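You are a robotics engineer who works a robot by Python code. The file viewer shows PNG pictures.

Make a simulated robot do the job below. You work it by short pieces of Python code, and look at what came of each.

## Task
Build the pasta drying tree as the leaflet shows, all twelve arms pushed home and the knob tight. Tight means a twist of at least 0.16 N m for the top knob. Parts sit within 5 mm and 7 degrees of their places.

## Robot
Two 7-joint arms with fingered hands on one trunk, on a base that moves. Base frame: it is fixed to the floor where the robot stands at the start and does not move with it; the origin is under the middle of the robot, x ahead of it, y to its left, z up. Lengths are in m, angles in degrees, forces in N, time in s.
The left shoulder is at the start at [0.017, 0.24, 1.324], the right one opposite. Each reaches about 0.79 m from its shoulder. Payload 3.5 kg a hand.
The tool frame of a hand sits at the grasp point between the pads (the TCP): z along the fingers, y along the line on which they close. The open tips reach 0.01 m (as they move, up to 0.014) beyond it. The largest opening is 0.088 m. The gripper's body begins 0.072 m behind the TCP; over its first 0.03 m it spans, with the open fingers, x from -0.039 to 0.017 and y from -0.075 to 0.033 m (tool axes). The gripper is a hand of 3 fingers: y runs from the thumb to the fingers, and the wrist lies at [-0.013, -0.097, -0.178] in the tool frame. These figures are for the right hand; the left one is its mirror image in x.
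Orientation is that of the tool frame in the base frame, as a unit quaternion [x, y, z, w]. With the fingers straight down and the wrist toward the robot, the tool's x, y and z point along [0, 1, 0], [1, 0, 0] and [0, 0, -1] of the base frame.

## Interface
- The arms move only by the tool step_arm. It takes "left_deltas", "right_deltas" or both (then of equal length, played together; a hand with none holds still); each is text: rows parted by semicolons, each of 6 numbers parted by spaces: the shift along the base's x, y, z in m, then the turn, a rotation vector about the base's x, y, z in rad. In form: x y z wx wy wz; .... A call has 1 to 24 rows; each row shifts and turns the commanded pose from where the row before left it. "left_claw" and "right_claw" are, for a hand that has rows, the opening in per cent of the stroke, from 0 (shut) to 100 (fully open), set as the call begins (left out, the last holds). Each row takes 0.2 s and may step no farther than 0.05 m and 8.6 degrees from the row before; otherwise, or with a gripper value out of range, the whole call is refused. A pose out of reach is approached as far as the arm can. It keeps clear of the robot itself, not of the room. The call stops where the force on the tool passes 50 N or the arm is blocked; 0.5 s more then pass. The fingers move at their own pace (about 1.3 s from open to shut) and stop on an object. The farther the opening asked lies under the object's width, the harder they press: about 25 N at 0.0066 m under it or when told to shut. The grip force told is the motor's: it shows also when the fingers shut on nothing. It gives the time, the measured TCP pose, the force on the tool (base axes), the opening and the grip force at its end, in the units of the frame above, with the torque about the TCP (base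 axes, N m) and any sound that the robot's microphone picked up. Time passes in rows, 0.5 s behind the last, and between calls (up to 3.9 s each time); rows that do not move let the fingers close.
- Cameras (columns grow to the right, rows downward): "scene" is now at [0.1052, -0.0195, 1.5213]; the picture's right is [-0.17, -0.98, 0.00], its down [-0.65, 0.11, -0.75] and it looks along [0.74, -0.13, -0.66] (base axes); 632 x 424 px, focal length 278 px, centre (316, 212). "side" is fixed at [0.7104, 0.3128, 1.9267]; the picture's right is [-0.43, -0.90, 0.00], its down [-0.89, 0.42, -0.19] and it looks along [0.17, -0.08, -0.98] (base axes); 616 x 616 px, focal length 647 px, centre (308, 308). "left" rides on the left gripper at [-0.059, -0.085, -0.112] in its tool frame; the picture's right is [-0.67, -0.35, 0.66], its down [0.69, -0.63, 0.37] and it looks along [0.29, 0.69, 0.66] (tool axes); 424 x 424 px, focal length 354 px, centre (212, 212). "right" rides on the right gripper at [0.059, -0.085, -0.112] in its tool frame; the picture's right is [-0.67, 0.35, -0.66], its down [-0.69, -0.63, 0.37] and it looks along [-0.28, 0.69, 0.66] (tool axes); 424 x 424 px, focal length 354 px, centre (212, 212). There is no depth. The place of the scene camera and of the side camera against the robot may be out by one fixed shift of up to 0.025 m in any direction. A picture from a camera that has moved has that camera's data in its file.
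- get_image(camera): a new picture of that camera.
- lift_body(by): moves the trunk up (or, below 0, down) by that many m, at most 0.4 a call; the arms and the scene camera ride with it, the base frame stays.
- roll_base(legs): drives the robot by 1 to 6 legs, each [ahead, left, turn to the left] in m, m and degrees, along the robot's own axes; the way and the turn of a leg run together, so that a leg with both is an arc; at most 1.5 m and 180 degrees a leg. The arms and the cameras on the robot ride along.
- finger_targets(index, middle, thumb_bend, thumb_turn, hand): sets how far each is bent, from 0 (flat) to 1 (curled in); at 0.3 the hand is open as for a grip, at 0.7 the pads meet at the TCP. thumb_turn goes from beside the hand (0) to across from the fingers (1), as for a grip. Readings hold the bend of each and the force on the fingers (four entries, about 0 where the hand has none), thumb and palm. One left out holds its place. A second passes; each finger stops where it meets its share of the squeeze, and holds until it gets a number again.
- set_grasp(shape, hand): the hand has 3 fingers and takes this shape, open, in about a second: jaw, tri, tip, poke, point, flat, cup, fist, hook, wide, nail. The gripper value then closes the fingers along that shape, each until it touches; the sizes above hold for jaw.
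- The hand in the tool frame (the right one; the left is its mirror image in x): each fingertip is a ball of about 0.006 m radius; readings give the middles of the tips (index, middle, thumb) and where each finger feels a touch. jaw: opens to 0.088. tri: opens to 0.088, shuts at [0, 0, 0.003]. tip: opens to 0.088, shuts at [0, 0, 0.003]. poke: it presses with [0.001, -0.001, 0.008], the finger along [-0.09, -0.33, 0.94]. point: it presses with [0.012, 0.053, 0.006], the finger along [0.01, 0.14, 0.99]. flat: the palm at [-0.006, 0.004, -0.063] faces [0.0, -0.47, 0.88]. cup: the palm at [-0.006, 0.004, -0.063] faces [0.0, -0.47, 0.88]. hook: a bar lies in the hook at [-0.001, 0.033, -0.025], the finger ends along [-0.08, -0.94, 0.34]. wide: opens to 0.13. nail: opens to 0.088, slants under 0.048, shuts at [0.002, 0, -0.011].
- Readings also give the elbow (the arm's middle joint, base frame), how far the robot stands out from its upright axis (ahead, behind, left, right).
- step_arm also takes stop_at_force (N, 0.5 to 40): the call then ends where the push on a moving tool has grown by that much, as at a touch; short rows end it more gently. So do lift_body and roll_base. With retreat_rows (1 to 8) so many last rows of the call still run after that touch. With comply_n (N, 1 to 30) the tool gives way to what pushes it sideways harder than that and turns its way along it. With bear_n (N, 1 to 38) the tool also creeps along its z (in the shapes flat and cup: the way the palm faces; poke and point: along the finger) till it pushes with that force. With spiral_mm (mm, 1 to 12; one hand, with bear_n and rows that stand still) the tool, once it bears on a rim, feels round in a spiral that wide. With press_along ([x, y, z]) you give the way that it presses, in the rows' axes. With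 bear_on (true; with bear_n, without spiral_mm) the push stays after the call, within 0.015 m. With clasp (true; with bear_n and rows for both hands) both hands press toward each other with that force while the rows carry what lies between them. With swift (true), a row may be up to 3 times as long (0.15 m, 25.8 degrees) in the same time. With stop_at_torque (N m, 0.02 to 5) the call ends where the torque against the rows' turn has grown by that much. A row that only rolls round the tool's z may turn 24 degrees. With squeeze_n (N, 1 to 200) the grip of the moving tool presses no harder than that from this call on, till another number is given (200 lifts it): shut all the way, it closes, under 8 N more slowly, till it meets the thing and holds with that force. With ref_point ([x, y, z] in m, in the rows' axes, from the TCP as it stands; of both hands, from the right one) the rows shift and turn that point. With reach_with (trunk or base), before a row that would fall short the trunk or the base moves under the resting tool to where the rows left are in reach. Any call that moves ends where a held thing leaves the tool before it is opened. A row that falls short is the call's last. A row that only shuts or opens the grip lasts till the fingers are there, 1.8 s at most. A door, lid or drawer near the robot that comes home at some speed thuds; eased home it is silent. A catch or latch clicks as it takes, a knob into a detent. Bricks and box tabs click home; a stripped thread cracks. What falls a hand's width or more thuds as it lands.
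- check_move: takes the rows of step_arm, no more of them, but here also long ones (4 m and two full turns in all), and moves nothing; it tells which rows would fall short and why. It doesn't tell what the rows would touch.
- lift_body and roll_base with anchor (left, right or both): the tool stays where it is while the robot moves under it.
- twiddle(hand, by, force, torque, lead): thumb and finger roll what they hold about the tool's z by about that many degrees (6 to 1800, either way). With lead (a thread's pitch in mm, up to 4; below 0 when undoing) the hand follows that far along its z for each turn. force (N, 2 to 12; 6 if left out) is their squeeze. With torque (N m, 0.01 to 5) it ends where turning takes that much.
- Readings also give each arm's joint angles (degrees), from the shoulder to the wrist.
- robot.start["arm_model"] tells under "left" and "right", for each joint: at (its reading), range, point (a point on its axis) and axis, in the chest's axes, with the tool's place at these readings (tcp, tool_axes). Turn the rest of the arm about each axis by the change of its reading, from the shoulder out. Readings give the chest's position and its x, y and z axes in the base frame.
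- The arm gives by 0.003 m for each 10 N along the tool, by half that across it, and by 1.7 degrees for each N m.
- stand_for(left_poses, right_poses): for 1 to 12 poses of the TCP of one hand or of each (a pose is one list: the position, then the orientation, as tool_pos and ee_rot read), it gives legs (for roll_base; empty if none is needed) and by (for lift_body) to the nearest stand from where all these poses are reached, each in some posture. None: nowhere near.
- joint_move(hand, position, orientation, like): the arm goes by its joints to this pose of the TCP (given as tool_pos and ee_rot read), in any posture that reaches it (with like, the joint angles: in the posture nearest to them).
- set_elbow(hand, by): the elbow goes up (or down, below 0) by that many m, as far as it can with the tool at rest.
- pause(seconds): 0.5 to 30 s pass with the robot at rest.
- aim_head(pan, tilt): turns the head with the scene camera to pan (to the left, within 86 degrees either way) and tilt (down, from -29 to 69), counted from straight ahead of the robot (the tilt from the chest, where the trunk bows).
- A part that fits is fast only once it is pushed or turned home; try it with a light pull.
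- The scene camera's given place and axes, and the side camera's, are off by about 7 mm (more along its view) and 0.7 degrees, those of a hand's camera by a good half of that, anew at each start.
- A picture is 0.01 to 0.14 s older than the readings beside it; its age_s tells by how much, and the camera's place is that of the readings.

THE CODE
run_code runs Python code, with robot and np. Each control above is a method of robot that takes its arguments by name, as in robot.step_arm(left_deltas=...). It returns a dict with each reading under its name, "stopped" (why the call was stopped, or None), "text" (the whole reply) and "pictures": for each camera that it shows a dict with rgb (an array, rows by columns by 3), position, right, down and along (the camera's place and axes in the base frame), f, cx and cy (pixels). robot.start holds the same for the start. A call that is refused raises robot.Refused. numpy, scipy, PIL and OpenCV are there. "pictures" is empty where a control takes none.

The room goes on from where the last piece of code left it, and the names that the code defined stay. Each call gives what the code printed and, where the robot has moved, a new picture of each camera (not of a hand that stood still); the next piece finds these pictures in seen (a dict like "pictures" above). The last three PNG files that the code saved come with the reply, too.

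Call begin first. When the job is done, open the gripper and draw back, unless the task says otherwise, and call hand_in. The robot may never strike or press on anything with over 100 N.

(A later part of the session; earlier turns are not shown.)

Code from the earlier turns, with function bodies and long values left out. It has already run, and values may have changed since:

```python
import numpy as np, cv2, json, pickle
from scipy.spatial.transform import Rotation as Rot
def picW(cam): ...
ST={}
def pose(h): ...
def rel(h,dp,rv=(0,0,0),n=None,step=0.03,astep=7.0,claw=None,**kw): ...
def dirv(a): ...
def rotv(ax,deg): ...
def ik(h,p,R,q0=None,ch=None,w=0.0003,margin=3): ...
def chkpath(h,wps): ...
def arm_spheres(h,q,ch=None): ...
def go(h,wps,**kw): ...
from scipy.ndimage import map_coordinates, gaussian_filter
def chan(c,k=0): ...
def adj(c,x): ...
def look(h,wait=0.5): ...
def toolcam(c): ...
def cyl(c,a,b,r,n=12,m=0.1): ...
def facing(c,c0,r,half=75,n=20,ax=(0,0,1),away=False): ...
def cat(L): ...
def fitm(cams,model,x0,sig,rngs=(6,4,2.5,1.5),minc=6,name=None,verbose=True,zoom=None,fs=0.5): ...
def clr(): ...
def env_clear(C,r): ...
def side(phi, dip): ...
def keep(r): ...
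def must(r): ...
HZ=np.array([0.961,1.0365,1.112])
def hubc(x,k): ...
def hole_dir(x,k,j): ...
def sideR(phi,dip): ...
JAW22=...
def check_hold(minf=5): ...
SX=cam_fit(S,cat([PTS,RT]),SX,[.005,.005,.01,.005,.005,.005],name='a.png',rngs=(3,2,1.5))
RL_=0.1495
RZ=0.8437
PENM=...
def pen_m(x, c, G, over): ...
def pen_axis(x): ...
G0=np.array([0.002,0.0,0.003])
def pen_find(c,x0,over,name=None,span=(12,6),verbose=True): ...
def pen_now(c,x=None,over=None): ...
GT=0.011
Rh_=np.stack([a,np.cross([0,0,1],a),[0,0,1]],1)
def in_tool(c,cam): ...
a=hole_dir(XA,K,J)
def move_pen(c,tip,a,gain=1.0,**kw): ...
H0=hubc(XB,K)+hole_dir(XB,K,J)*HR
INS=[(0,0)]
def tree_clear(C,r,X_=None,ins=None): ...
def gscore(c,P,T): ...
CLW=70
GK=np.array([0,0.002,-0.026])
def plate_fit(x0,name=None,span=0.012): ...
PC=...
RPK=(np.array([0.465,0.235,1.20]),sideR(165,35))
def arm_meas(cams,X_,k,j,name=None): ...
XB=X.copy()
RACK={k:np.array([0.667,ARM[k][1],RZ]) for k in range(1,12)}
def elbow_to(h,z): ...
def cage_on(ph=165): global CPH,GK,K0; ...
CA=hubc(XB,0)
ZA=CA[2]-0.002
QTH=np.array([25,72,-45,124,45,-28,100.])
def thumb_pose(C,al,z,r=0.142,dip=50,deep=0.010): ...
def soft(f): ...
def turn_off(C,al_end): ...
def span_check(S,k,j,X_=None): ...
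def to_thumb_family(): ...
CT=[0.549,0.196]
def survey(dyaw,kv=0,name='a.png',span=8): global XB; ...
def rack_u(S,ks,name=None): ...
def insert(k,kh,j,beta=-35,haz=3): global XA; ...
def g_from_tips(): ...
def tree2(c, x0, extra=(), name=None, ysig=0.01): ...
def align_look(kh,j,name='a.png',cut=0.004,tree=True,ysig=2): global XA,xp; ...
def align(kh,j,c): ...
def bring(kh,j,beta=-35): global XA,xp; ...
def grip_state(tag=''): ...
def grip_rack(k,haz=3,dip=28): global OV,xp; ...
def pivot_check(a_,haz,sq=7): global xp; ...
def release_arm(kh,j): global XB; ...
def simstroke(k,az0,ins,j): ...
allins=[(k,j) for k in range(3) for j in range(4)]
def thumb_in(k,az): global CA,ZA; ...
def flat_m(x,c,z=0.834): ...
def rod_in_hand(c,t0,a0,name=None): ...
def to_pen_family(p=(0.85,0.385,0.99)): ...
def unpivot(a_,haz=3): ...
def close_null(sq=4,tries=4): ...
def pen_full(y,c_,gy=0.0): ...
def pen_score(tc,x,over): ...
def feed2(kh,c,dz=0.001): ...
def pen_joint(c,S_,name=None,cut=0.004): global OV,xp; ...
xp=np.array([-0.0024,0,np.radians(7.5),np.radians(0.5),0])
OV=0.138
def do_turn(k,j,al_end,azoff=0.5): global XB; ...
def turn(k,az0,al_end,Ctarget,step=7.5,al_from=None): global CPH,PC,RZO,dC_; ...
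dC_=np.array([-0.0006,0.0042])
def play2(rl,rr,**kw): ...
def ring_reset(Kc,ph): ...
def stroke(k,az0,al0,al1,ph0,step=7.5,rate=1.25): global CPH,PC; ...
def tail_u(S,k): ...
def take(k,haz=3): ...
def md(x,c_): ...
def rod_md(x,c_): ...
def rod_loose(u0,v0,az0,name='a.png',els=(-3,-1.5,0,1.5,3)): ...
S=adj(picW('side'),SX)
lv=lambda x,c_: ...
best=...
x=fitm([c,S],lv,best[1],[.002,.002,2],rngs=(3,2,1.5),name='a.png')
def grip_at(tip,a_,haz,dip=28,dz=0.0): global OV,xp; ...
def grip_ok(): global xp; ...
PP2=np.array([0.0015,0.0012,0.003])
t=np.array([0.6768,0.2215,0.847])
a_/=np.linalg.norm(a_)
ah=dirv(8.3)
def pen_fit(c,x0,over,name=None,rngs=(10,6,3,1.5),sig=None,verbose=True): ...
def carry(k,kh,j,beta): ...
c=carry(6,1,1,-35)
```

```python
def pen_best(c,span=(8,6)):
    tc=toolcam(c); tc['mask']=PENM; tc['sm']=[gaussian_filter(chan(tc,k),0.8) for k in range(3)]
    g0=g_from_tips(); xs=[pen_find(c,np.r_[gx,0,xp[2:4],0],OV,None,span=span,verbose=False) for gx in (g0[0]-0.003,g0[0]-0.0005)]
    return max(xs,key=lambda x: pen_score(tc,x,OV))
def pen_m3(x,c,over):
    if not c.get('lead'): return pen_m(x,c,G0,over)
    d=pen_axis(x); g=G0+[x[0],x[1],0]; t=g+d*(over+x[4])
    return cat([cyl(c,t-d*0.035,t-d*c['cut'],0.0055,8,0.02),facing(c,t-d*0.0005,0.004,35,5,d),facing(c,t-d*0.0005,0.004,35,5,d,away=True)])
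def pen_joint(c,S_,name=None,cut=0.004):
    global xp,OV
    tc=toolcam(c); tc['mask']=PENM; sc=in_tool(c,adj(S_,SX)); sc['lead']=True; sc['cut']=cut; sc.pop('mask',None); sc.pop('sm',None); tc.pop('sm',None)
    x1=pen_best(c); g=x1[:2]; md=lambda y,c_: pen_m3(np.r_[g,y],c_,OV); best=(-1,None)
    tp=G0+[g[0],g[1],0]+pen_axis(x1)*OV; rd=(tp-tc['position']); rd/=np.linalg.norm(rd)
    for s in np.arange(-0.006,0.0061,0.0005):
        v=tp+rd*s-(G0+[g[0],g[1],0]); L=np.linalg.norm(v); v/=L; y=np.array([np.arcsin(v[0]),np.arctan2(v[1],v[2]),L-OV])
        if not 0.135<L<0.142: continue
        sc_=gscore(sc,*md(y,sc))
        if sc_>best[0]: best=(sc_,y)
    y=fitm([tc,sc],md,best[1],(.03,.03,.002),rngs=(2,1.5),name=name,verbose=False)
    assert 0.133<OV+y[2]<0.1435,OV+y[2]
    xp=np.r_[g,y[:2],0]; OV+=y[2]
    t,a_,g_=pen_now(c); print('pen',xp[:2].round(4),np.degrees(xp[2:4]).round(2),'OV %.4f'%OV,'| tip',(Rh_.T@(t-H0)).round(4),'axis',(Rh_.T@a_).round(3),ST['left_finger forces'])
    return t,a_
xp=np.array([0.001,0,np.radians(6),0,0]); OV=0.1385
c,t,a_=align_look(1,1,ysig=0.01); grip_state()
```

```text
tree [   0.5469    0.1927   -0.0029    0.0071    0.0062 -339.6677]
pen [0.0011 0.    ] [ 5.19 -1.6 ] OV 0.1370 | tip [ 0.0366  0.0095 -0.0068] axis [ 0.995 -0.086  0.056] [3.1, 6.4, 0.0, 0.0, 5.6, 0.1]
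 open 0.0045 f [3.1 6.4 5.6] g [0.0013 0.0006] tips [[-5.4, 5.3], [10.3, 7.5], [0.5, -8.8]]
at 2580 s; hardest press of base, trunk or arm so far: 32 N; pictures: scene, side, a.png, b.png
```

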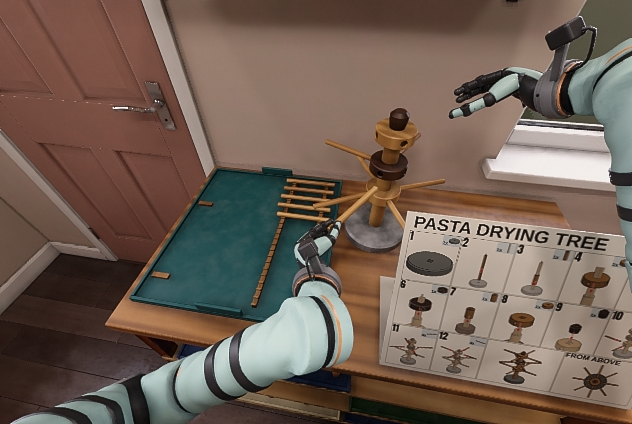

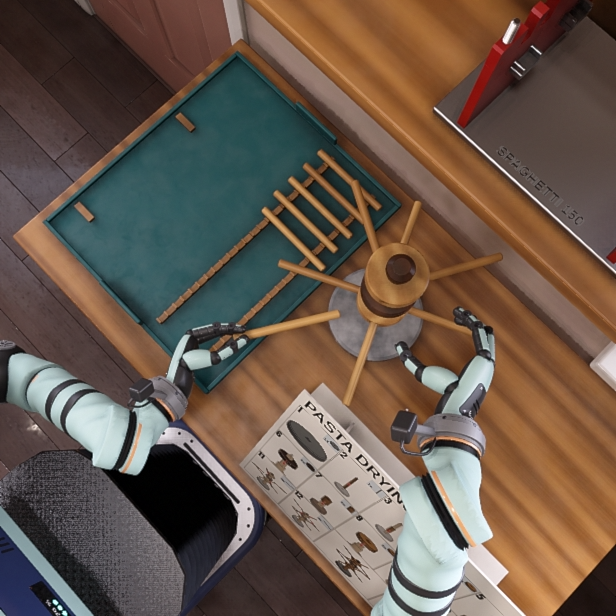

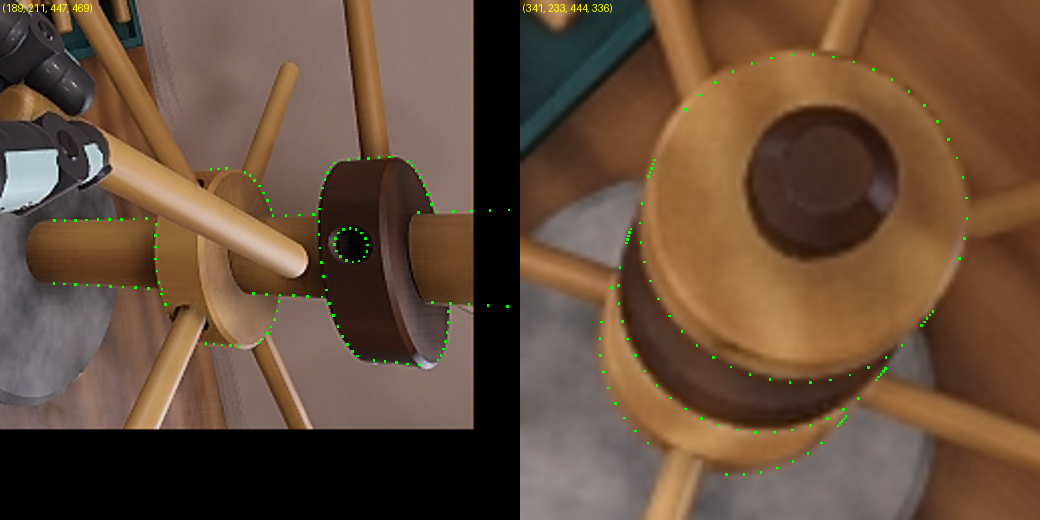

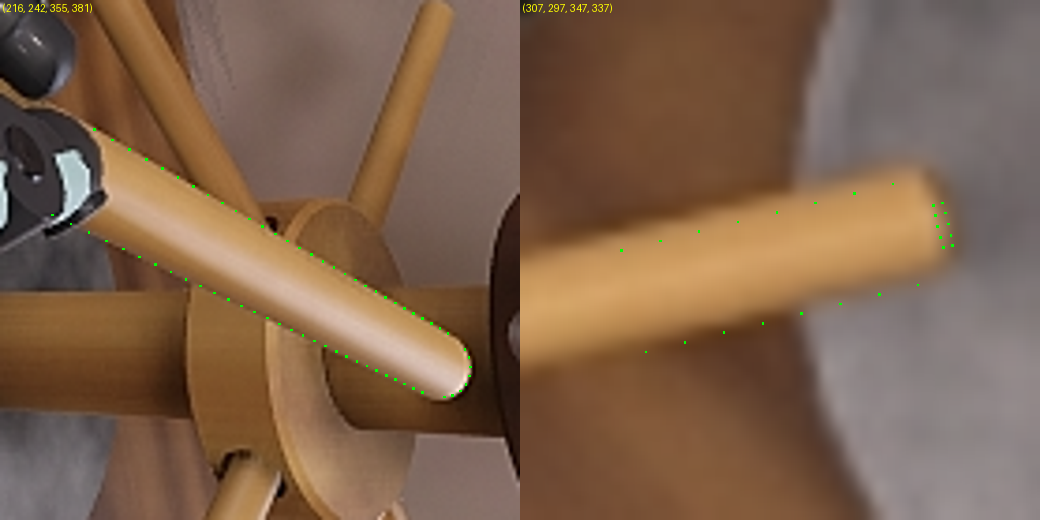

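```python
def align(kh,j,c):
    for i in range(4):
        must(move_pen(c,H0+a*(0.016 if i==0 else 0.011),a,n=6,stop_at_force=2)); c,t,a_=align_look(kh,j,ysig=0.01); e=Rh_.T@(t-H0)
        if np.hypot(e[1],e[2])<0.0015 and np.linalg.norm(np.cross(a_,a))<0.03: break
    return c
c=align(1,1,c); grip_state(); dep,sh,c=feed2(1,c,dz=0.0007)
```

```text
tree [   0.547     0.1927   -0.0024    0.0069    0.0064 -339.6676]
pen [0.0012 0.    ] [ 5.12 -2.03] OV 0.1362 | tip [ 0.016   0.0009 -0.0007] axis [ 1.    -0.003 -0.004] [2.7, 6.6, 0.0, 0.1, 6.0, 0.0]
 open 0.005 f [2.7 6.6 6. ] g [0.0016 0.0019] tips [[-5.4, 5.3], [10.0, 9.1], [1.8, -7.6]]
depth 8.4 hub shift [0.6 0.8 0.2] F [-0.3  0.5  0. ] [2.7, 6.6, 0.0, 0.0, 6.0, 0.1]
depth 23.6 hub shift [-0.5  0.4  0.4] F [-0.   0.2 -0.4] [2.7, 6.7, 0.0, 0.1, 5.9, 0.1]
depth 24.3 hub shift [-3.3  0.3  0.8] F [ 0.9 -0.1 -0.3] [3.0, 6.4, 0.0, 0.0, 6.0, 0.0]
depth 25.5 hub shift [-5.9 -0.4  2. ] F [ 1.  -0.1  1.3] [3.2, 6.0, 0.1, 0.0, 6.3, 0.1]
STOPPED: stopped in row 4 (left hand): the force on the tool changed by as much as was asked; the commanded pose now li
depth 25.8 hub shift [-8.  -1.9  0.8] F [1.5 0.7 2. ] [3.1, 5.7, 0.1, 0.0, 6.7, 0.0]
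at 2593 s; hardest press of base, trunk or arm so far: 32 N; pictures: scene, left, side, a.png, b.png
```

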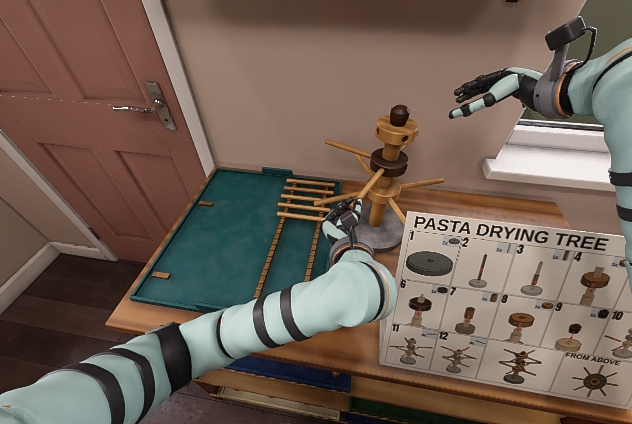

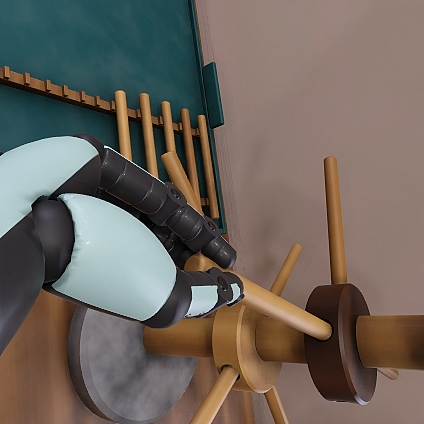

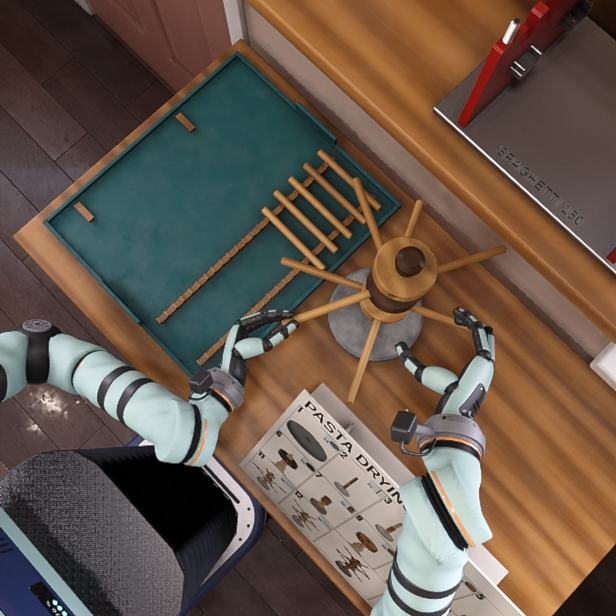

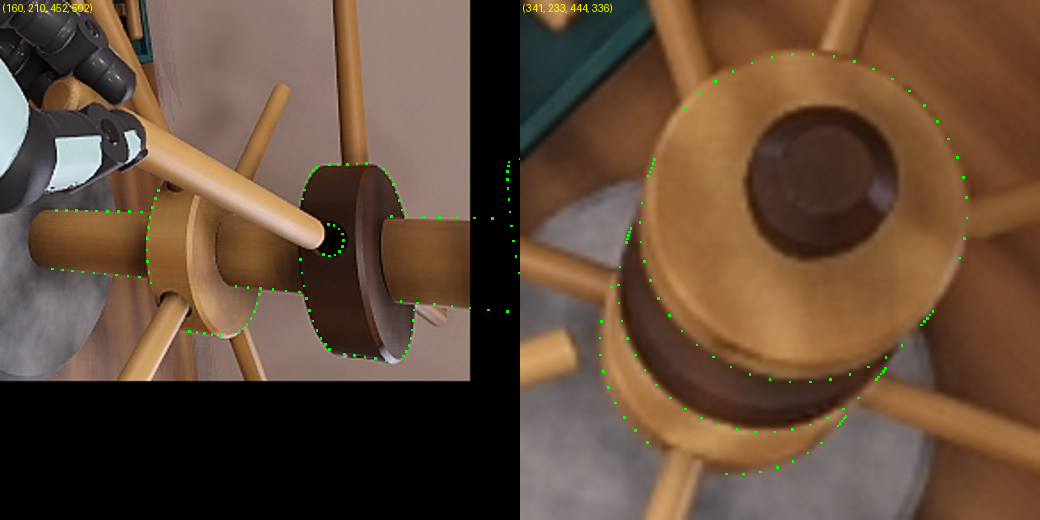

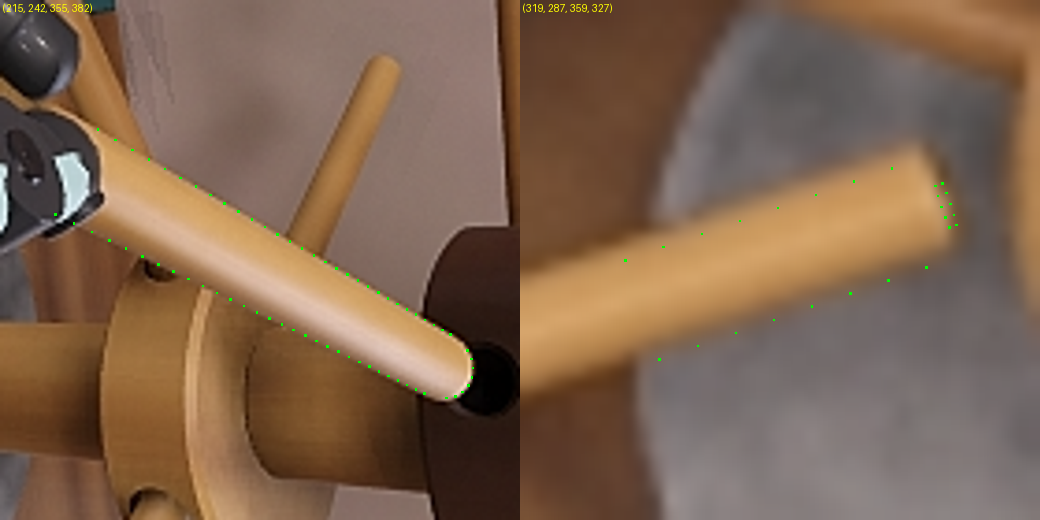

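```python
must(rel('left',a*(-sh[0]-0.0015),n=5))
c,S,x=release_arm(1,1); span_check(S,1,1); AZO=np.degrees(x[0])-np.degrees(np.arctan2(a[1],a[0]))
```

```text
tree [   0.5472    0.1916   -0.0023    0.0068   -0.002  -339.6676]
arm 1 1 az-hole 0.0 el -2.3 r 0.1646
arm 1 1 az-hole 0.0 el -2.3 r 0.1646
arm 1 3 az-hole -1.4 el -2.3 r 0.1656
span 1 1: 0.3299
at 2600 s; hardest press of base, trunk or arm so far: 32 N; pictures: scene, left, side, a.png, b.png
```

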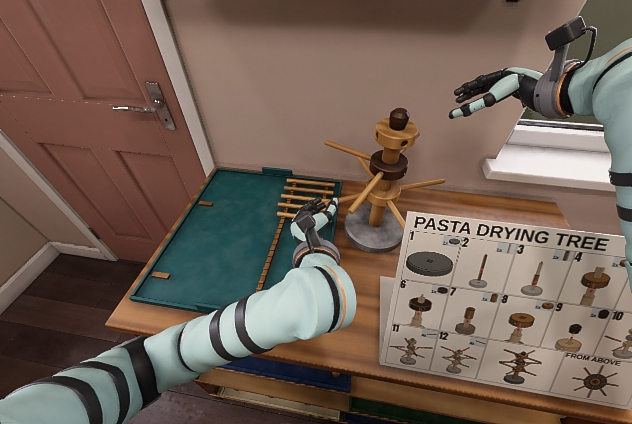

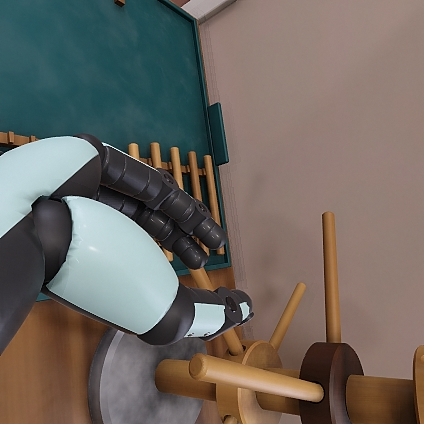

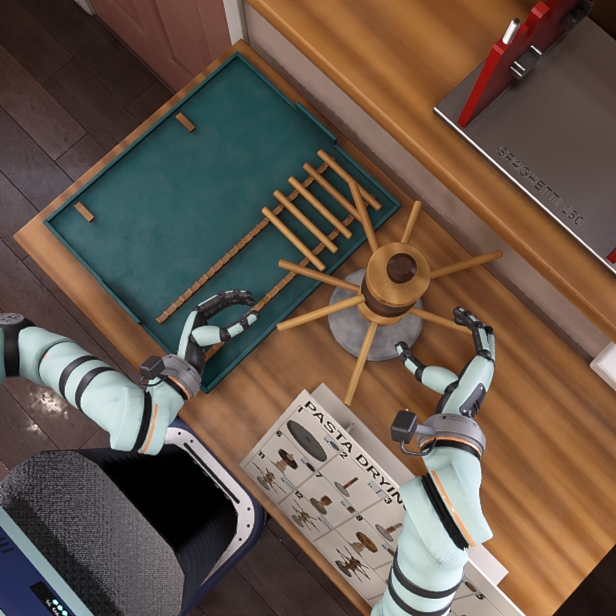

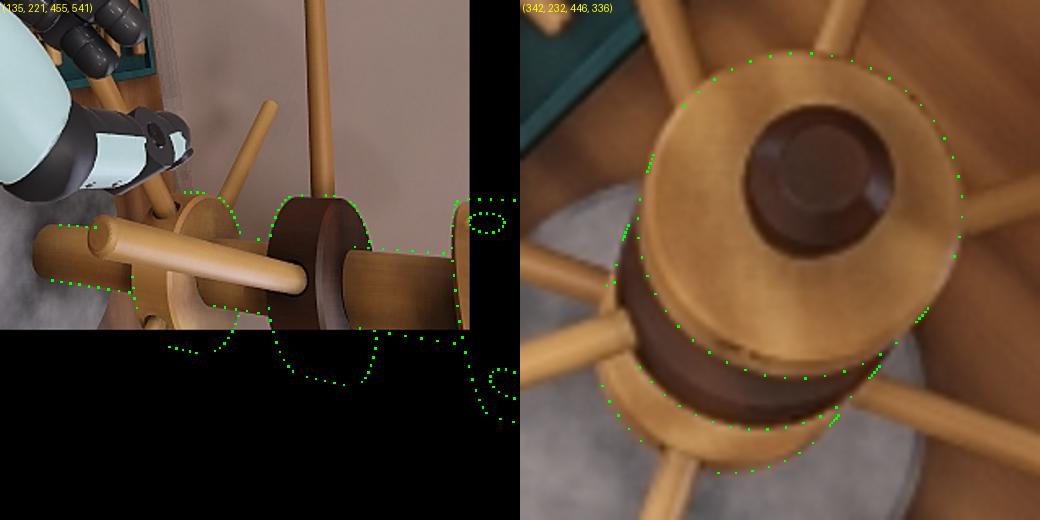

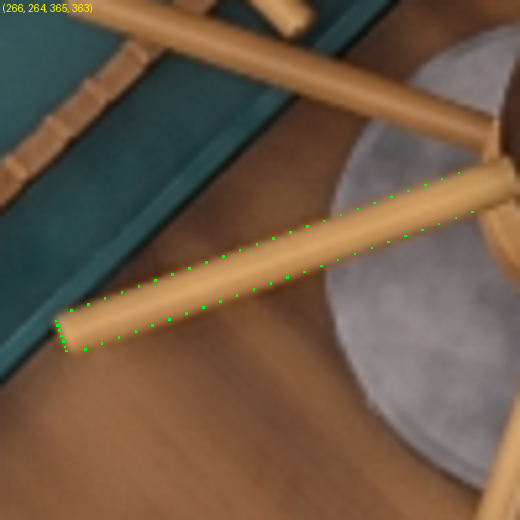

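```python
def simclear(k,j,ins,als=(69,61,45,30,14,-2,-17,-33),dip=50):
    X=XB.copy(); X[3:5]=0; q=QTH.copy(); d=hole_dir(X,k,j); azn=np.degrees(np.arctan2(d[1],d[0]))
    for al in als:
        Xr=X.copy(); Xr[5]+=min(al+6.5,65)-azn; out=[]
        p,R=thumb_pose(X[:2],al,HZ[k]-0.004,r=float(np.interp(al,[-33,66],[0.132,0.146])),dip=dip)
        q,e1,e2=ik('left',p,R,q); C,r=arm_spheres('left',q)
        for kk in range(3):
            oth=[i for i in ins if i!=(k,j) and i[0]==kk]; da,dh=tree_clear(C,r,Xr,oth); i=da.argmin(); out.append('%.3f(r%.3f)'%(da.min(),r[i]))
        e=env_clear(C,r); print('%4.0f'%al,q.round(0),'%.3f'%e1,out,'leaf',e['leaf'],'tray',e['tray'])
simclear(0,0,allins); print(); simclear(0,0,allins,dip=40); print(); simclear(1,1,allins)
```

```text
69 [ 44.  23. -45. 101.  44. -99. 152.] 0.000 ['0.090(r0.016)', '0.055(r0.022)', '0.008(r0.024)'] leaf 0.039 tray 0.059
  61 [ 44.  27. -46. 102.  42. -96. 148.] 0.000 ['0.088(r0.016)', '0.042(r0.022)', '-0.002(r0.024)'] leaf 0.054 tray 0.064
  45 [ 45.  33. -45. 100.  44. -84. 137.] 0.000 ['0.097(r0.016)', '0.041(r0.022)', '-0.001(r0.024)'] leaf 0.091 tray 0.066
  30 [ 47.  36. -45.  94.  46. -74. 126.] 0.000 ['0.111(r0.016)', '0.047(r0.022)', '0.006(r0.024)'] leaf 0.124 tray 0.069
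  14 [ 52.  36. -45.  82.  54. -63. 111.] 0.000 ['0.119(r0.012)', '0.059(r0.022)', '0.006(r0.024)'] leaf 0.161 tray 0.066
  -2 [ 57.  32. -44.  66.  64. -56.  91.] 0.000 ['0.116(r0.012)', '0.072(r0.024)', '0.006(r0.024)'] leaf 0.194 tray 0.064
 -17 [ 63.  26. -43.  48.  70. -51.  77.] 0.000 ['0.112(r0.012)', '0.055(r0.055)', '0.009(r0.024)'] leaf 0.215 tray 0.062
 -33 [ 72.  15. -42.  23.  72. -41.  64.] 0.000 ['0.108(r0.012)', '0.015(r0.055)', '0.014(r0.024)'] leaf 0.207 tray 0.063

  69 [ 36.  19. -40. 103.  29. -89. 147.] 0.000 ['0.085(r0.016)', '0.060(r0.022)', '0.012(r0.024)'] leaf 0.048 tray 0.058
  61 [ 36.  23. -41. 103.  28. -85. 144.] 0.000 ['0.083(r0.016)', '0.047(r0.022)', '0.007(r0.024)'] leaf 0.064 tray 0.062
  45 [ 38.  29. -40. 101.  32. -74. 136.] 0.000 ['0.093(r0.016)', '0.047(r0.022)', '0.008(r0.024)'] leaf 0.101 tray 0.065
  30 [ 41.  34. -41.  95.  37. -63. 126.] 0.000 ['0.108(r0.016)', '0.053(r0.022)', '0.014(r0.024)'] leaf 0.134 tray 0.067
  14 [ 47.  36. -42.  84.  47. -52. 112.] 0.000 ['0.118(r0.012)', '0.066(r0.022)', '0.015(r0.024)'] leaf 0.171 tray 0.065
  -2 [ 53.  33. -43.  68.  63. -45.  91.] 0.000 ['0.116(r0.012)', '0.076(r0.024)', '0.016(r0.024)'] leaf 0.204 tray 0.062
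 -17 [ 60.  27. -42.  50.  72. -41.  74.] 0.000 ['0.112(r0.012)', '0.057(r0.055)', '0.023(r0.024)'] leaf 0.223 tray 0.06
 -33 [ 68.  17. -40.  28.  75. -33.  61.] 0.000 ['0.108(r0.012)', '0.012(r0.055)', '0.031(r0.024)'] leaf 0.221 tray 0.061

  69 [  60.   33.  -53.  107.   62. -105.  166.] 0.000 ['0.048(r0.016)', '0.090(r0.016)', '0.055(r0.022)'] leaf 0.066 tray 0.134
  61 [  59.   36.  -53.  108.   60. -102.  161.] 0.000 ['0.045(r0.016)', '0.088(r0.016)', '0.042(r0.022)'] leaf 0.084 tray 0.139
  45 [ 58.  41. -51. 106.  58. -91. 147.] 0.000 ['0.047(r0.016)', '0.097(r0.016)', '0.041(r0.022)'] leaf 0.115 tray 0.142
  30 [ 59.  44. -50. 100.  58. -80. 134.] 0.000 ['0.053(r0.016)', '0.111(r0.016)', '0.047(r0.022)'] leaf 0.143 tray 0.144
  14 [ 61.  43. -49.  88.  64. -70. 117.] 0.000 ['0.057(r0.016)', '0.119(r0.012)', '0.059(r0.022)'] leaf 0.177 tray 0.142
  -2 [ 64.  39. -47.  72.  73. -64.  99.] 0.000 ['0.063(r0.016)', '0.116(r0.012)', '0.072(r0.024)'] leaf 0.208 tray 0.139
 -17 [ 69.  32. -46.  57.  76. -60.  86.] 0.000 ['0.074(r0.016)', '0.112(r0.012)', '0.055(r0.055)'] leaf 0.226 tray 0.137
 -33 [ 75.  24. -47.  40.  73. -53.  80.] 0.000 ['0.094(r0.016)', '0.108(r0.012)', '0.015(r0.055)'] leaf 0.228 tray 0.138
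at 2600 s; hardest press of base, trunk or arm so far: 32 N; pictures: none, as the robot has not moved
```

```python
ZR=1.155
def cage_pose(K,ph=168,dip=20):
    R=sideR(ph,dip); return np.r_[np.asarray(K)[:2],ZR]-R@GK,R
def path_clear(h,wps,X_=None,skip=()):
    p0,R0=pose(h); q=np.array(ST[h+'_joint angles']); ins=[i for i in INS if i not in skip]; m=(9,None)
    for wi,(p1,R1) in enumerate(wps):
        rv=Rot.from_matrix(R1@R0.T).as_rotvec(); n=max(1,int(np.ceil(max(np.linalg.norm(p1-p0)/0.015,np.degrees(np.linalg.norm(rv))/6))))
        for s in np.linspace(0,1,n+1)[1:]:
            q,e1,e2=ik(h,p0+(p1-p0)*s,Rot.from_rotvec(rv*s).as_matrix()@R0,q); C,r=arm_spheres(h,q); da,_=tree_clear(C,r,X_,ins)
            if da.min()<m[0]: m=(round(float(da.min()),3),(wi,round(s,2),round(float(r[da.argmin()]),3)))
        p0,R0=np.asarray(p1),R1
    return m
def az_of(k,j):
    d=hole_dir(XB,k,j); return np.degrees(np.arctan2(d[1],d[0]))
def thumb_in(k,j,az):
    global CA,ZA
    CA=hubc(XB,k); ZA=CA[2]-0.002; pa,Rp=thumb_pose(CA,az+4,ZA,r=0.146)
    p0,R0=pose('left'); out=dirv(min(az,30))
    wps=[(np.r_[max(p0[0],0.78),p0[1],pa[2]+0.045],R0),(pa+out*0.085+[0,0,0.045],Rp),(pa+out*0.015+[0,0,0.032],Rp)]
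    t=chkpath('left',wps+[(pa,Rp)]); assert 'every row' in t,t
    m=path_clear('left',wps+[(pa,Rp)],skip=[(k,j)]); m2=path_clear('left',wps); print('entry clearance',m,m2); assert m[0]>0.015 and m2[0]>0.004
    for w in wps: soft(lambda: go('left',[w],claw=CLW,squeeze_n=200,stop_at_force=3))
    soft(lambda: go('left',[(pa,Rp)],stop_at_force=2,step=0.008)); print(ST['left_finger forces'],ST['left_joint angles'])
def thumb_out(C,al_end):
    soft(lambda: go('left',[thumb_pose(C,al_end+9,ZA,r=float(np.interp(al_end,[-33,66],[0.135,0.149])))],step=0.006))
    soft(lambda: rel('left',dirv(np.clip(al_end+25,15,40))*0.04+[0,0,0.03],n=4,stop_at_force=3))
    soft(lambda: rel('left',dirv(np.clip(al_end+25,15,30))*0.04+[0,0,0.012],n=3,stop_at_force=3))
def ring_off():
    soft(lambda: rel('right',[0,0,0.002],n=3,claw=70))
    pr,Rr=pose('right'); must(rel('right',-Rr[:,2]*0.05+[0,0,0.018],n=5,stop_at_force=3))
    must(go('right',[RPK],stop_at_force=3))
def turn_prep():
    global PC,dC_
    if ST['right_elbow'][2]<1.14: keep(robot.set_elbow(hand='right',by=float(1.17-ST['right_elbow'][2])))
    to_thumb_family(); PC=plate_fit(XB[:2]); dC_=np.clip(CT-PC,-0.01,0.01); print('plate',PC,dC_); cage_on()
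XB[3:5]=0
xb=arm_meas([S],XB,0,0); az=np.degrees(xb[0]); az=(az+180)%360-180; print(az)
turn_prep(); thumb_in(0,0,az)
```

```text
arm 0 0 az-hole 5.6 el -2.4 r 0.1669
25.890970861126533
[ 12.6  79.1 -39.1 123.9 134.9   3.8   3.9] -> [25.3, 74.0, -41.9, 126.8, 49.3, -30.8, 100.3]
plate [0.5461 0.1933] [0.0029 0.0027]
knob [-0.0006  0.0012  0.0033]
cage 0.0128 [0.1, 0.1, 0.0, 0.1, 0.0, 0.0]
entry clearance (0.049, (3, np.float64(1.0), 0.024)) (0.025, (2, np.float64(1.0), 0.016))
[0.0, 0.0, 0.0, 0.0, 0.1, 0.0] [50.9, 40.1, -51.5, 95.4, 46.8, -71.4, 131.3]
at 2636 s; hardest press of base, trunk or arm so far: 32 N; pictures: scene, right, left, side, c.png
```

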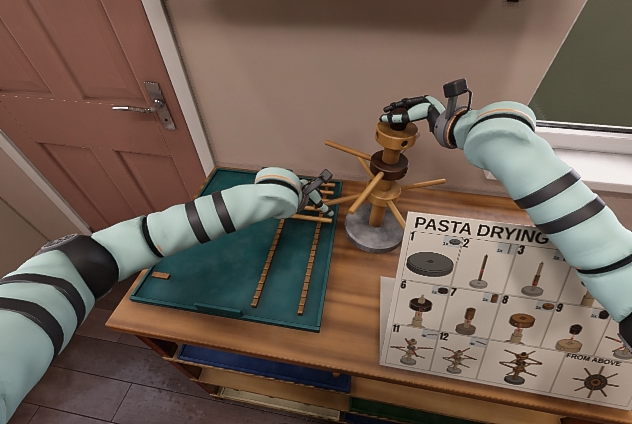

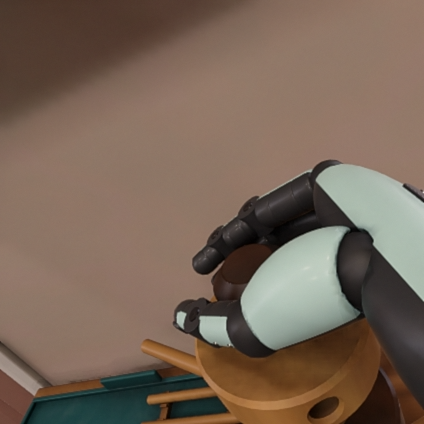

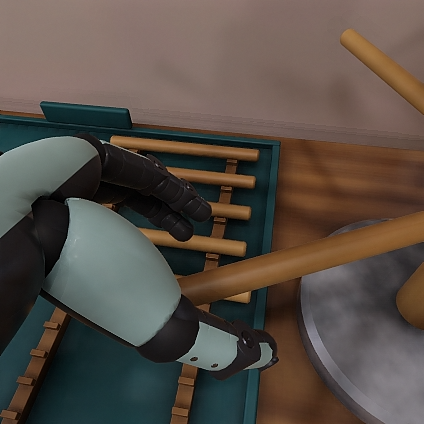

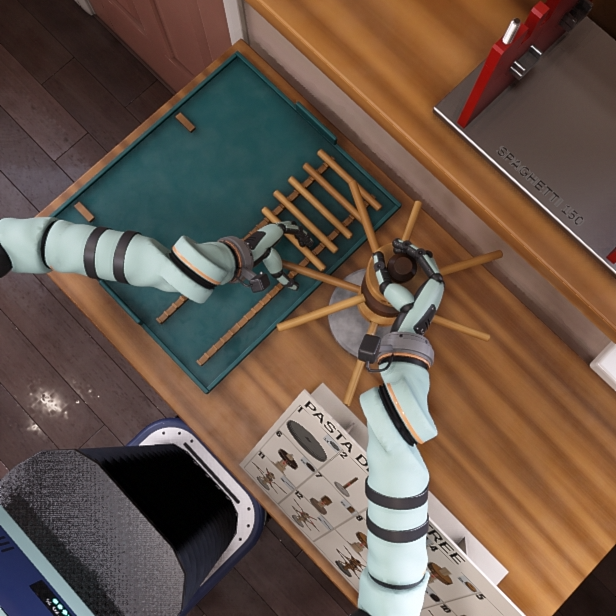

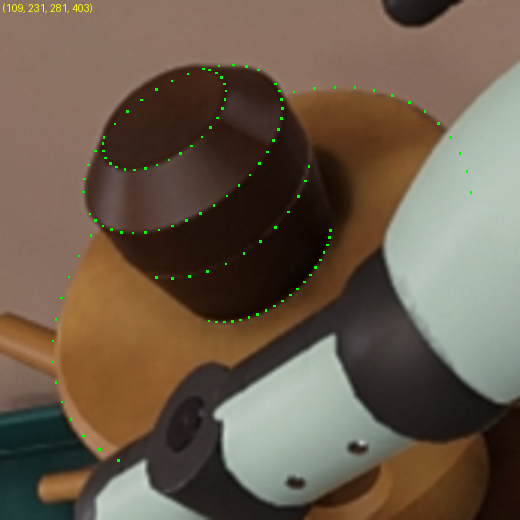

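```python
C,Kc=stroke(0,az,az-4,az-11,165,rate=0)
C,Kc=stroke(0,az,az-11,-29,165,rate=1.03)
```

```text
22 ph 165 L [ 0.3 -0.1 -0.2] 0.1 R [ 0.3  0.  -0.2] [0.1 0.  0.  0. ] plate [0.5459 0.1934]
15 ph 165 L [-0.1  0.8  0.2] 0.4 R [-0.4  0.   0.2] [0.1 0.  0.  0. ] plate [0.5459 0.1934]
15 ph 165 L [-0.   0.1 -0.1] 0.1 R [-0.  -0.2 -0.1] [0.1 0.  0.  0. ] plate [0.546  0.1933]
8 ph 157 L [ 0.6  4.1 -0.5] 4.2 R [-0.  -0.6  0.5] [0.7 0.1 0.  0. ] plate [0.5487 0.1919]
0 ph 150 L [-0.7  5.4 -0.9] 5.3 R [ 0.7 -4.2  2. ] [3.3 2.2 0.  0.1] plate [0.5481 0.1873]
-7 ph 142 L [-1.8  5.9 -0.4] 6.8 R [-1.3 -4.4  3.4] [4.2 1.9 0.1 0.1] plate [0.5443 0.1835]
-14 ph 135 L [-0.6  6.  -0.2] 5.8 R [-1.  -3.6  1.5] [2.4 1.8 0.  0. ] plate [0.5431 0.1929]
-22 ph 127 L [0.4 6.3 0.1] 5.8 R [-1.3 -3.4  1.3] [2.4 2.2 0.1 0. ] plate [0.5418 0.1948]
-29 ph 120 L [0.6 5.  0.1] 5.2 R [-1.1 -3.7  0.1] [1.2 2.8 0.  0. ] plate [0.5396 0.1967]
at 2651 s; hardest press of base, trunk or arm so far: 32 N; pictures: scene, right, left, side
```

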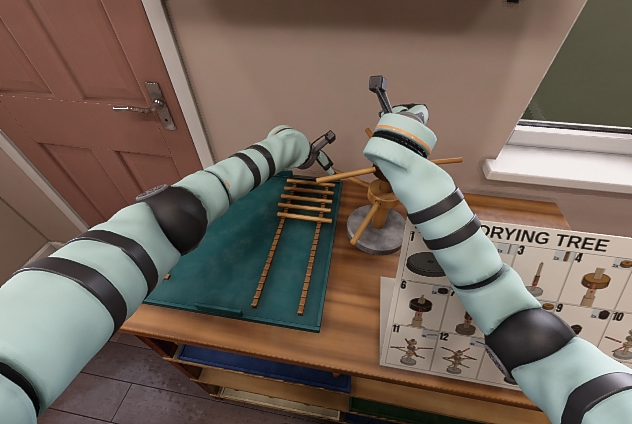

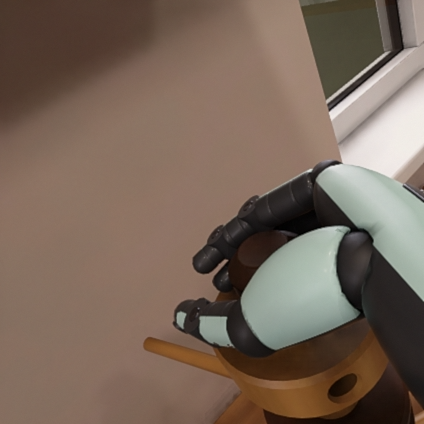

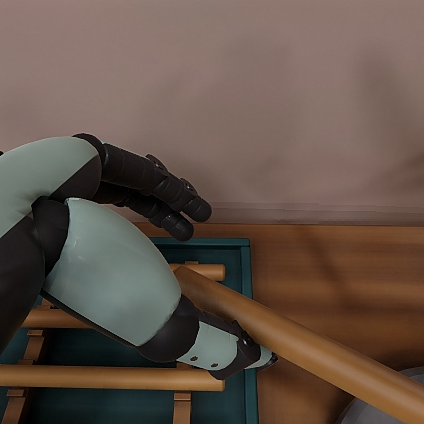

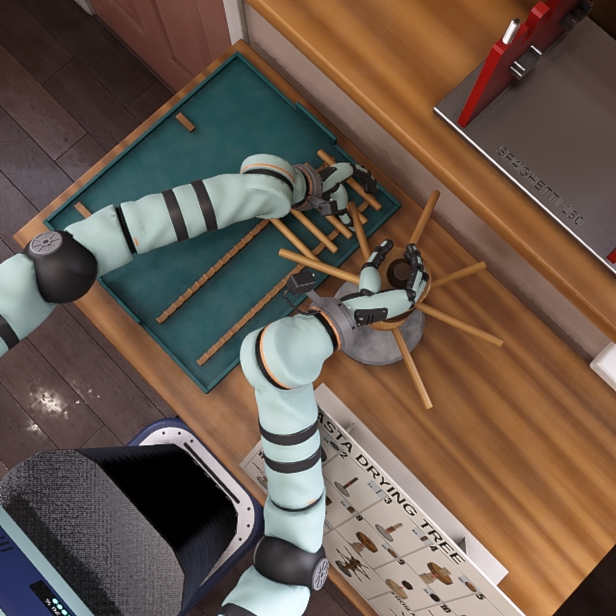

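```python
XB[5]=-378.5; XB[:2]=PC
p1,R1=thumb_pose(C,-29+9,ZA,r=0.135); w=[(p1,R1),(p1+dirv(15)*0.04+[0,0,0.03],R1),(p1+dirv(15)*0.08+[0,0,0.042],R1)]
print(path_clear('left',w,skip=[(0,0)]))
thumb_out(C,-29)
ring_reset(PC+[0.001,0],165); K0=PC+[0.001,0]
must(go('left',[(np.array([0.80,0.30,1.0]),side(15,45))],stop_at_force=3)); print(ST['left_joint angles'])
S=adj(picW('side'),SX); S['far']=True; S.pop('mask',None); PC=plate_fit(PC); XB[:2]=PC+[0.001,-0.0005]
for k_,j_ in INS: arm_meas([S],XB,k_,j_)
```

```text
(0.04, (0, np.float64(0.5), 0.055))
  ring 165 [0.  0.1 0.1 0. ] [-1.5 -0.4 -0.6] 0.0146
[36.5, 69.4, -40.6, 110.6, 62.1, -40.3, 95.5]
arm 0 0 az-hole -5.7 el -2.2 r 0.1652
arm 0 1 az-hole -2.3 el -2.4 r 0.1657
arm 0 2 az-hole -1.4 el -2.3 r 0.1654
arm 0 3 az-hole -1.7 el -2.3 r 0.1648
arm 1 3 az-hole -4.1 el -2.4 r 0.1652
arm 1 0 az-hole -3.7 el -2.3 r 0.1648
arm 1 1 az-hole -1.4 el -2.6 r 0.1657
at 2670 s; hardest press of base, trunk or arm so far: 32 N; pictures: scene, right, left, side
```

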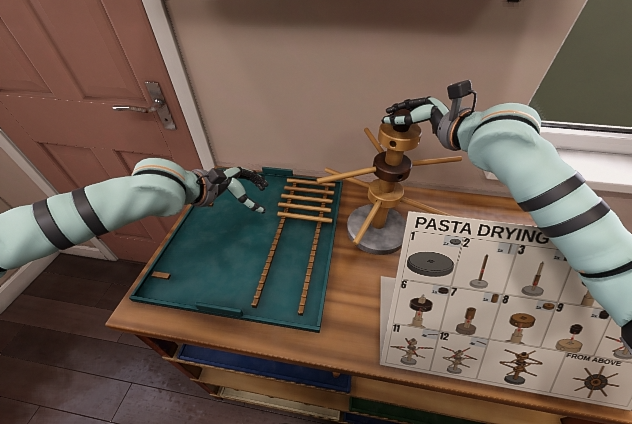

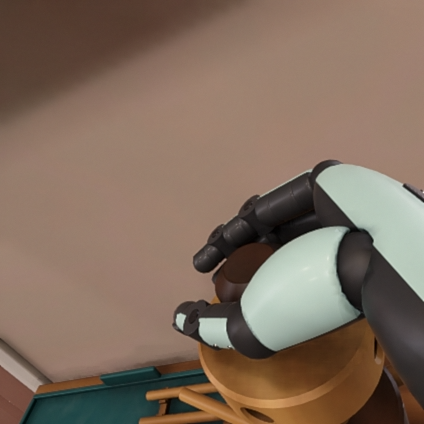

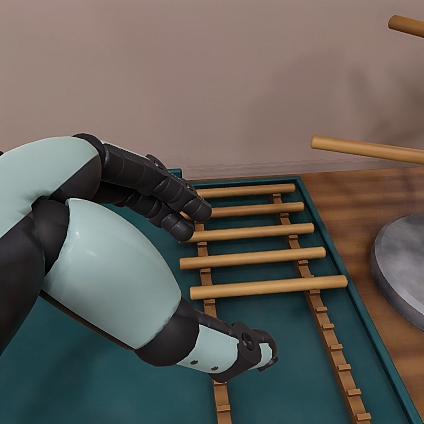

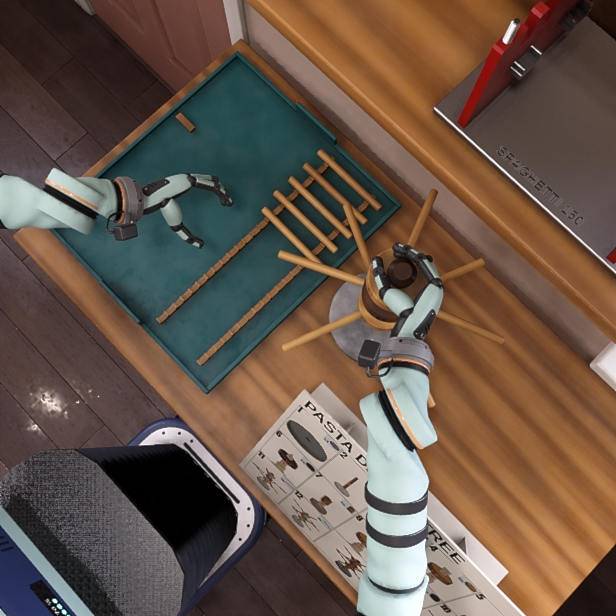

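```python
az=69.2; XB[5]=-380.8
p,R=thumb_pose(XB[:2],az+4,HZ[0]-0.004,r=0.146); q,e1,e2=ik('left',p,R,np.array([44,23,-45,101,44,-99,152.])); e=env_clear(*arm_spheres('left',q)); print(q.round(),e); assert e['leaf']>0.012
dC_=np.clip(CT-PC,-0.01,0.01)
thumb_in(0,1,az); clr()
C,Kc=stroke(0,az,az-4,az-9,165,rate=0)
C,Kc=stroke(0,az,az-9,14,165,rate=1.0)
```

```text
[  44.   20.  -45.  101.   46. -101.  154.] {'counter': 0.088, 'wall': 0.294, 'shelf': 0.325, 'leaf': 0.027, 'tray': 0.057, 'post': 0.023}
entry clearance (0.034, (2, np.float64(0.8), 0.022)) (0.024, (2, np.float64(0.8), 0.012))
[0.1, 0.1, 0.1, 0.1, 0.0, 0.1] [44.4, 21.0, -45.5, 101.2, 46.0, -100.4, 154.5]
left {'counter': 0.089, 'wall': 0.295, 'shelf': 0.324, 'leaf': 0.029, 'tray': 0.058, 'post': 0.026} elbow [0.88 0.57 1.02]
right {'counter': 0.207, 'wall': 0.167, 'shelf': 0.163, 'leaf': 0.029, 'tray': 0.289, 'post': 0.0} elbow [0.24 0.53 1.09]
65 ph 165 L [-0.1  0.1 -0.4] 0.1 R [ 0.2 -0.  -0.2] [0.1 0.  0.  0.1] plate [0.54   0.1968]
60 ph 165 L [0.1 3.1 0.9] 3.9 R [-0.1  0.  -0. ] [0.1 0.1 0.1 0. ] plate [0.5399 0.1968]
60 ph 165 L [1.6 5.3 2.9] 6.4 R [0.2 0.2 0.1] [0.1 0.  0.  0. ] plate [0.54   0.1969]
54 ph 158 L [1.5 5.1 3.1] 6.2 R [ 0.  -0.1  0.3] [0.  0.  0.2 0. ] plate [0.5443 0.1987]
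47 ph 152 L [0.8 4.8 2.1] 5.5 R [ 0.9 -0.3  0.5] [0.  0.  1.3 0. ] plate [0.5492 0.1992]
40 ph 145 L [-1.7  4.1  1.5] 4.0 R [ 2.9 -0.9  0.2] [0.4 0.5 3.7 0.1] plate [0.553  0.1965]
34 ph 139 L [-1.8  3.8  0.4] 4.0 R [ 1.4 -3.8  0. ] [0.4 2.3 1.8 0.1] plate [0.5532 0.1918]
27 ph 132 L [-1.1  5.8  0.6] 6.1 R [-1.1 -3.2  0.9] [1.3 2.4 1.1 0. ] plate [0.5502 0.1905]
21 ph 125 L [0.7 5.3 0.1] 4.9 R [-1.9 -2.  -0.1] [1.  2.1 0.8 0.1] plate [0.55   0.1928]
14 ph 119 L [ 1.1  5.2 -0.5] 5.2 R [-1.7 -1.6  0.1] [0.8 2.3 0.2 0. ] plate [0.5509 0.1922]
at 2701 s; hardest press of base, trunk or arm so far: 32 N; pictures: scene, right, left, side
```

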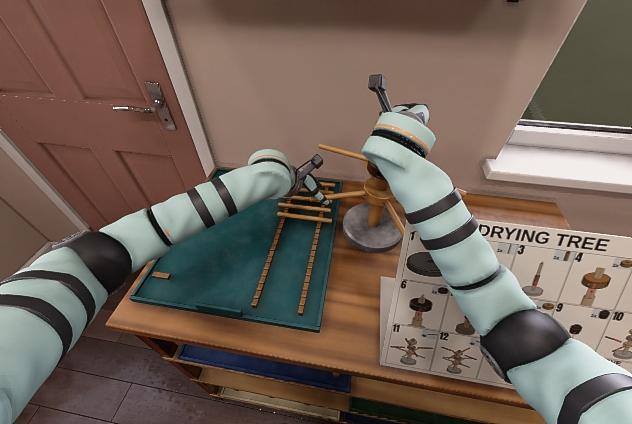

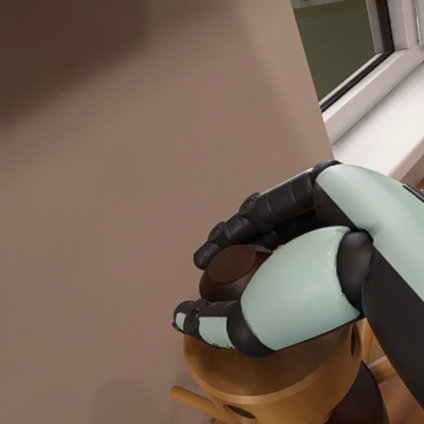

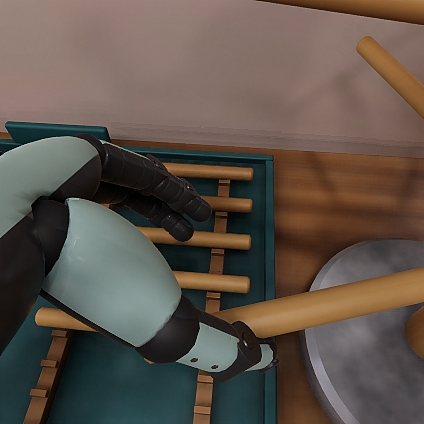

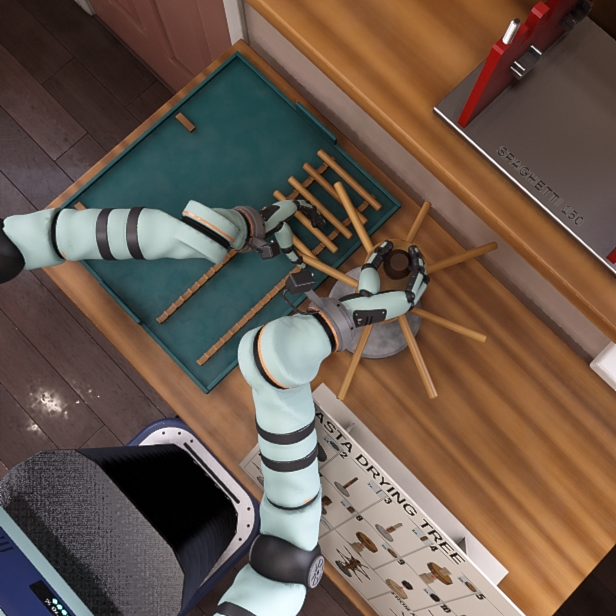

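```python
XB[5]=-380.8-48.5; XB[:2]=PC
S=adj(picW('side'),SX); S['far']=True; S.pop('mask',None)
xs=[arm_meas([S],XB,1,j_) for j_ in (3,0,1)]; print(az_of(1,2))
```

```text
arm 1 3 az-hole 1.6 el -2.4 r 0.1625
arm 1 0 az-hole 2.2 el -2.4 r 0.1653
arm 1 1 az-hole 4.6 el -2.4 r 0.1665
65.7
at 2701 s; hardest press of base, trunk or arm so far: 32 N; pictures: none, as the robot has not moved
```

```python
C,Kc=stroke(0,az,14,10,119,rate=0.5)
XB[5]-=2; thumb_out(C,10); ring_off()
c,S=survey(0,1); print(XB)
for k_,j_ in INS: arm_meas([S],XB,k_,j_)
```

```text
14 ph 119 L [-1.4  5.  -0.3] 4.5 R [-0.4 -1.9  0.2] [0.3 2.  0.9 0.1] plate [0.5512 0.1926]
10 ph 117 L [-1.7  5.3 -0.2] 6.0 R [-0.  -2.3  1. ] [0.8 2.1 1.2 0.1] plate [0.5518 0.1926]
fit [   0.5525    0.191    -0.0017   -0.002     0.0004 -427.3542] sd [0.0005 0.0004 0.0002 0.0028 0.0025 0.4022] n 150 med|r| 0.25 inl 0.83
plate [0.5517 0.1921] yaw guess -431.3
[   0.5525    0.191    -0.0017   -0.002     0.0004 -427.3542]
arm 0 0 az-hole -5.6 el -2.3 r 0.1662
arm 0 1 az-hole -5.5 el -2.2 r 0.1662
arm 0 2 az-hole -1.9 el -2.3 r 0.1660
arm 0 3 az-hole -1.9 el -2.3 r 0.1611
arm 1 3 az-hole -3.2 el -2.3 r 0.1645
arm 1 0 az-hole -2.9 el -2.3 r 0.1643
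arm 1 1 az-hole 1.0 el -2.2 r 0.1647
at 2727 s; hardest press of base, trunk or arm so far: 32 N; pictures: scene, right, left, side, a.png
```

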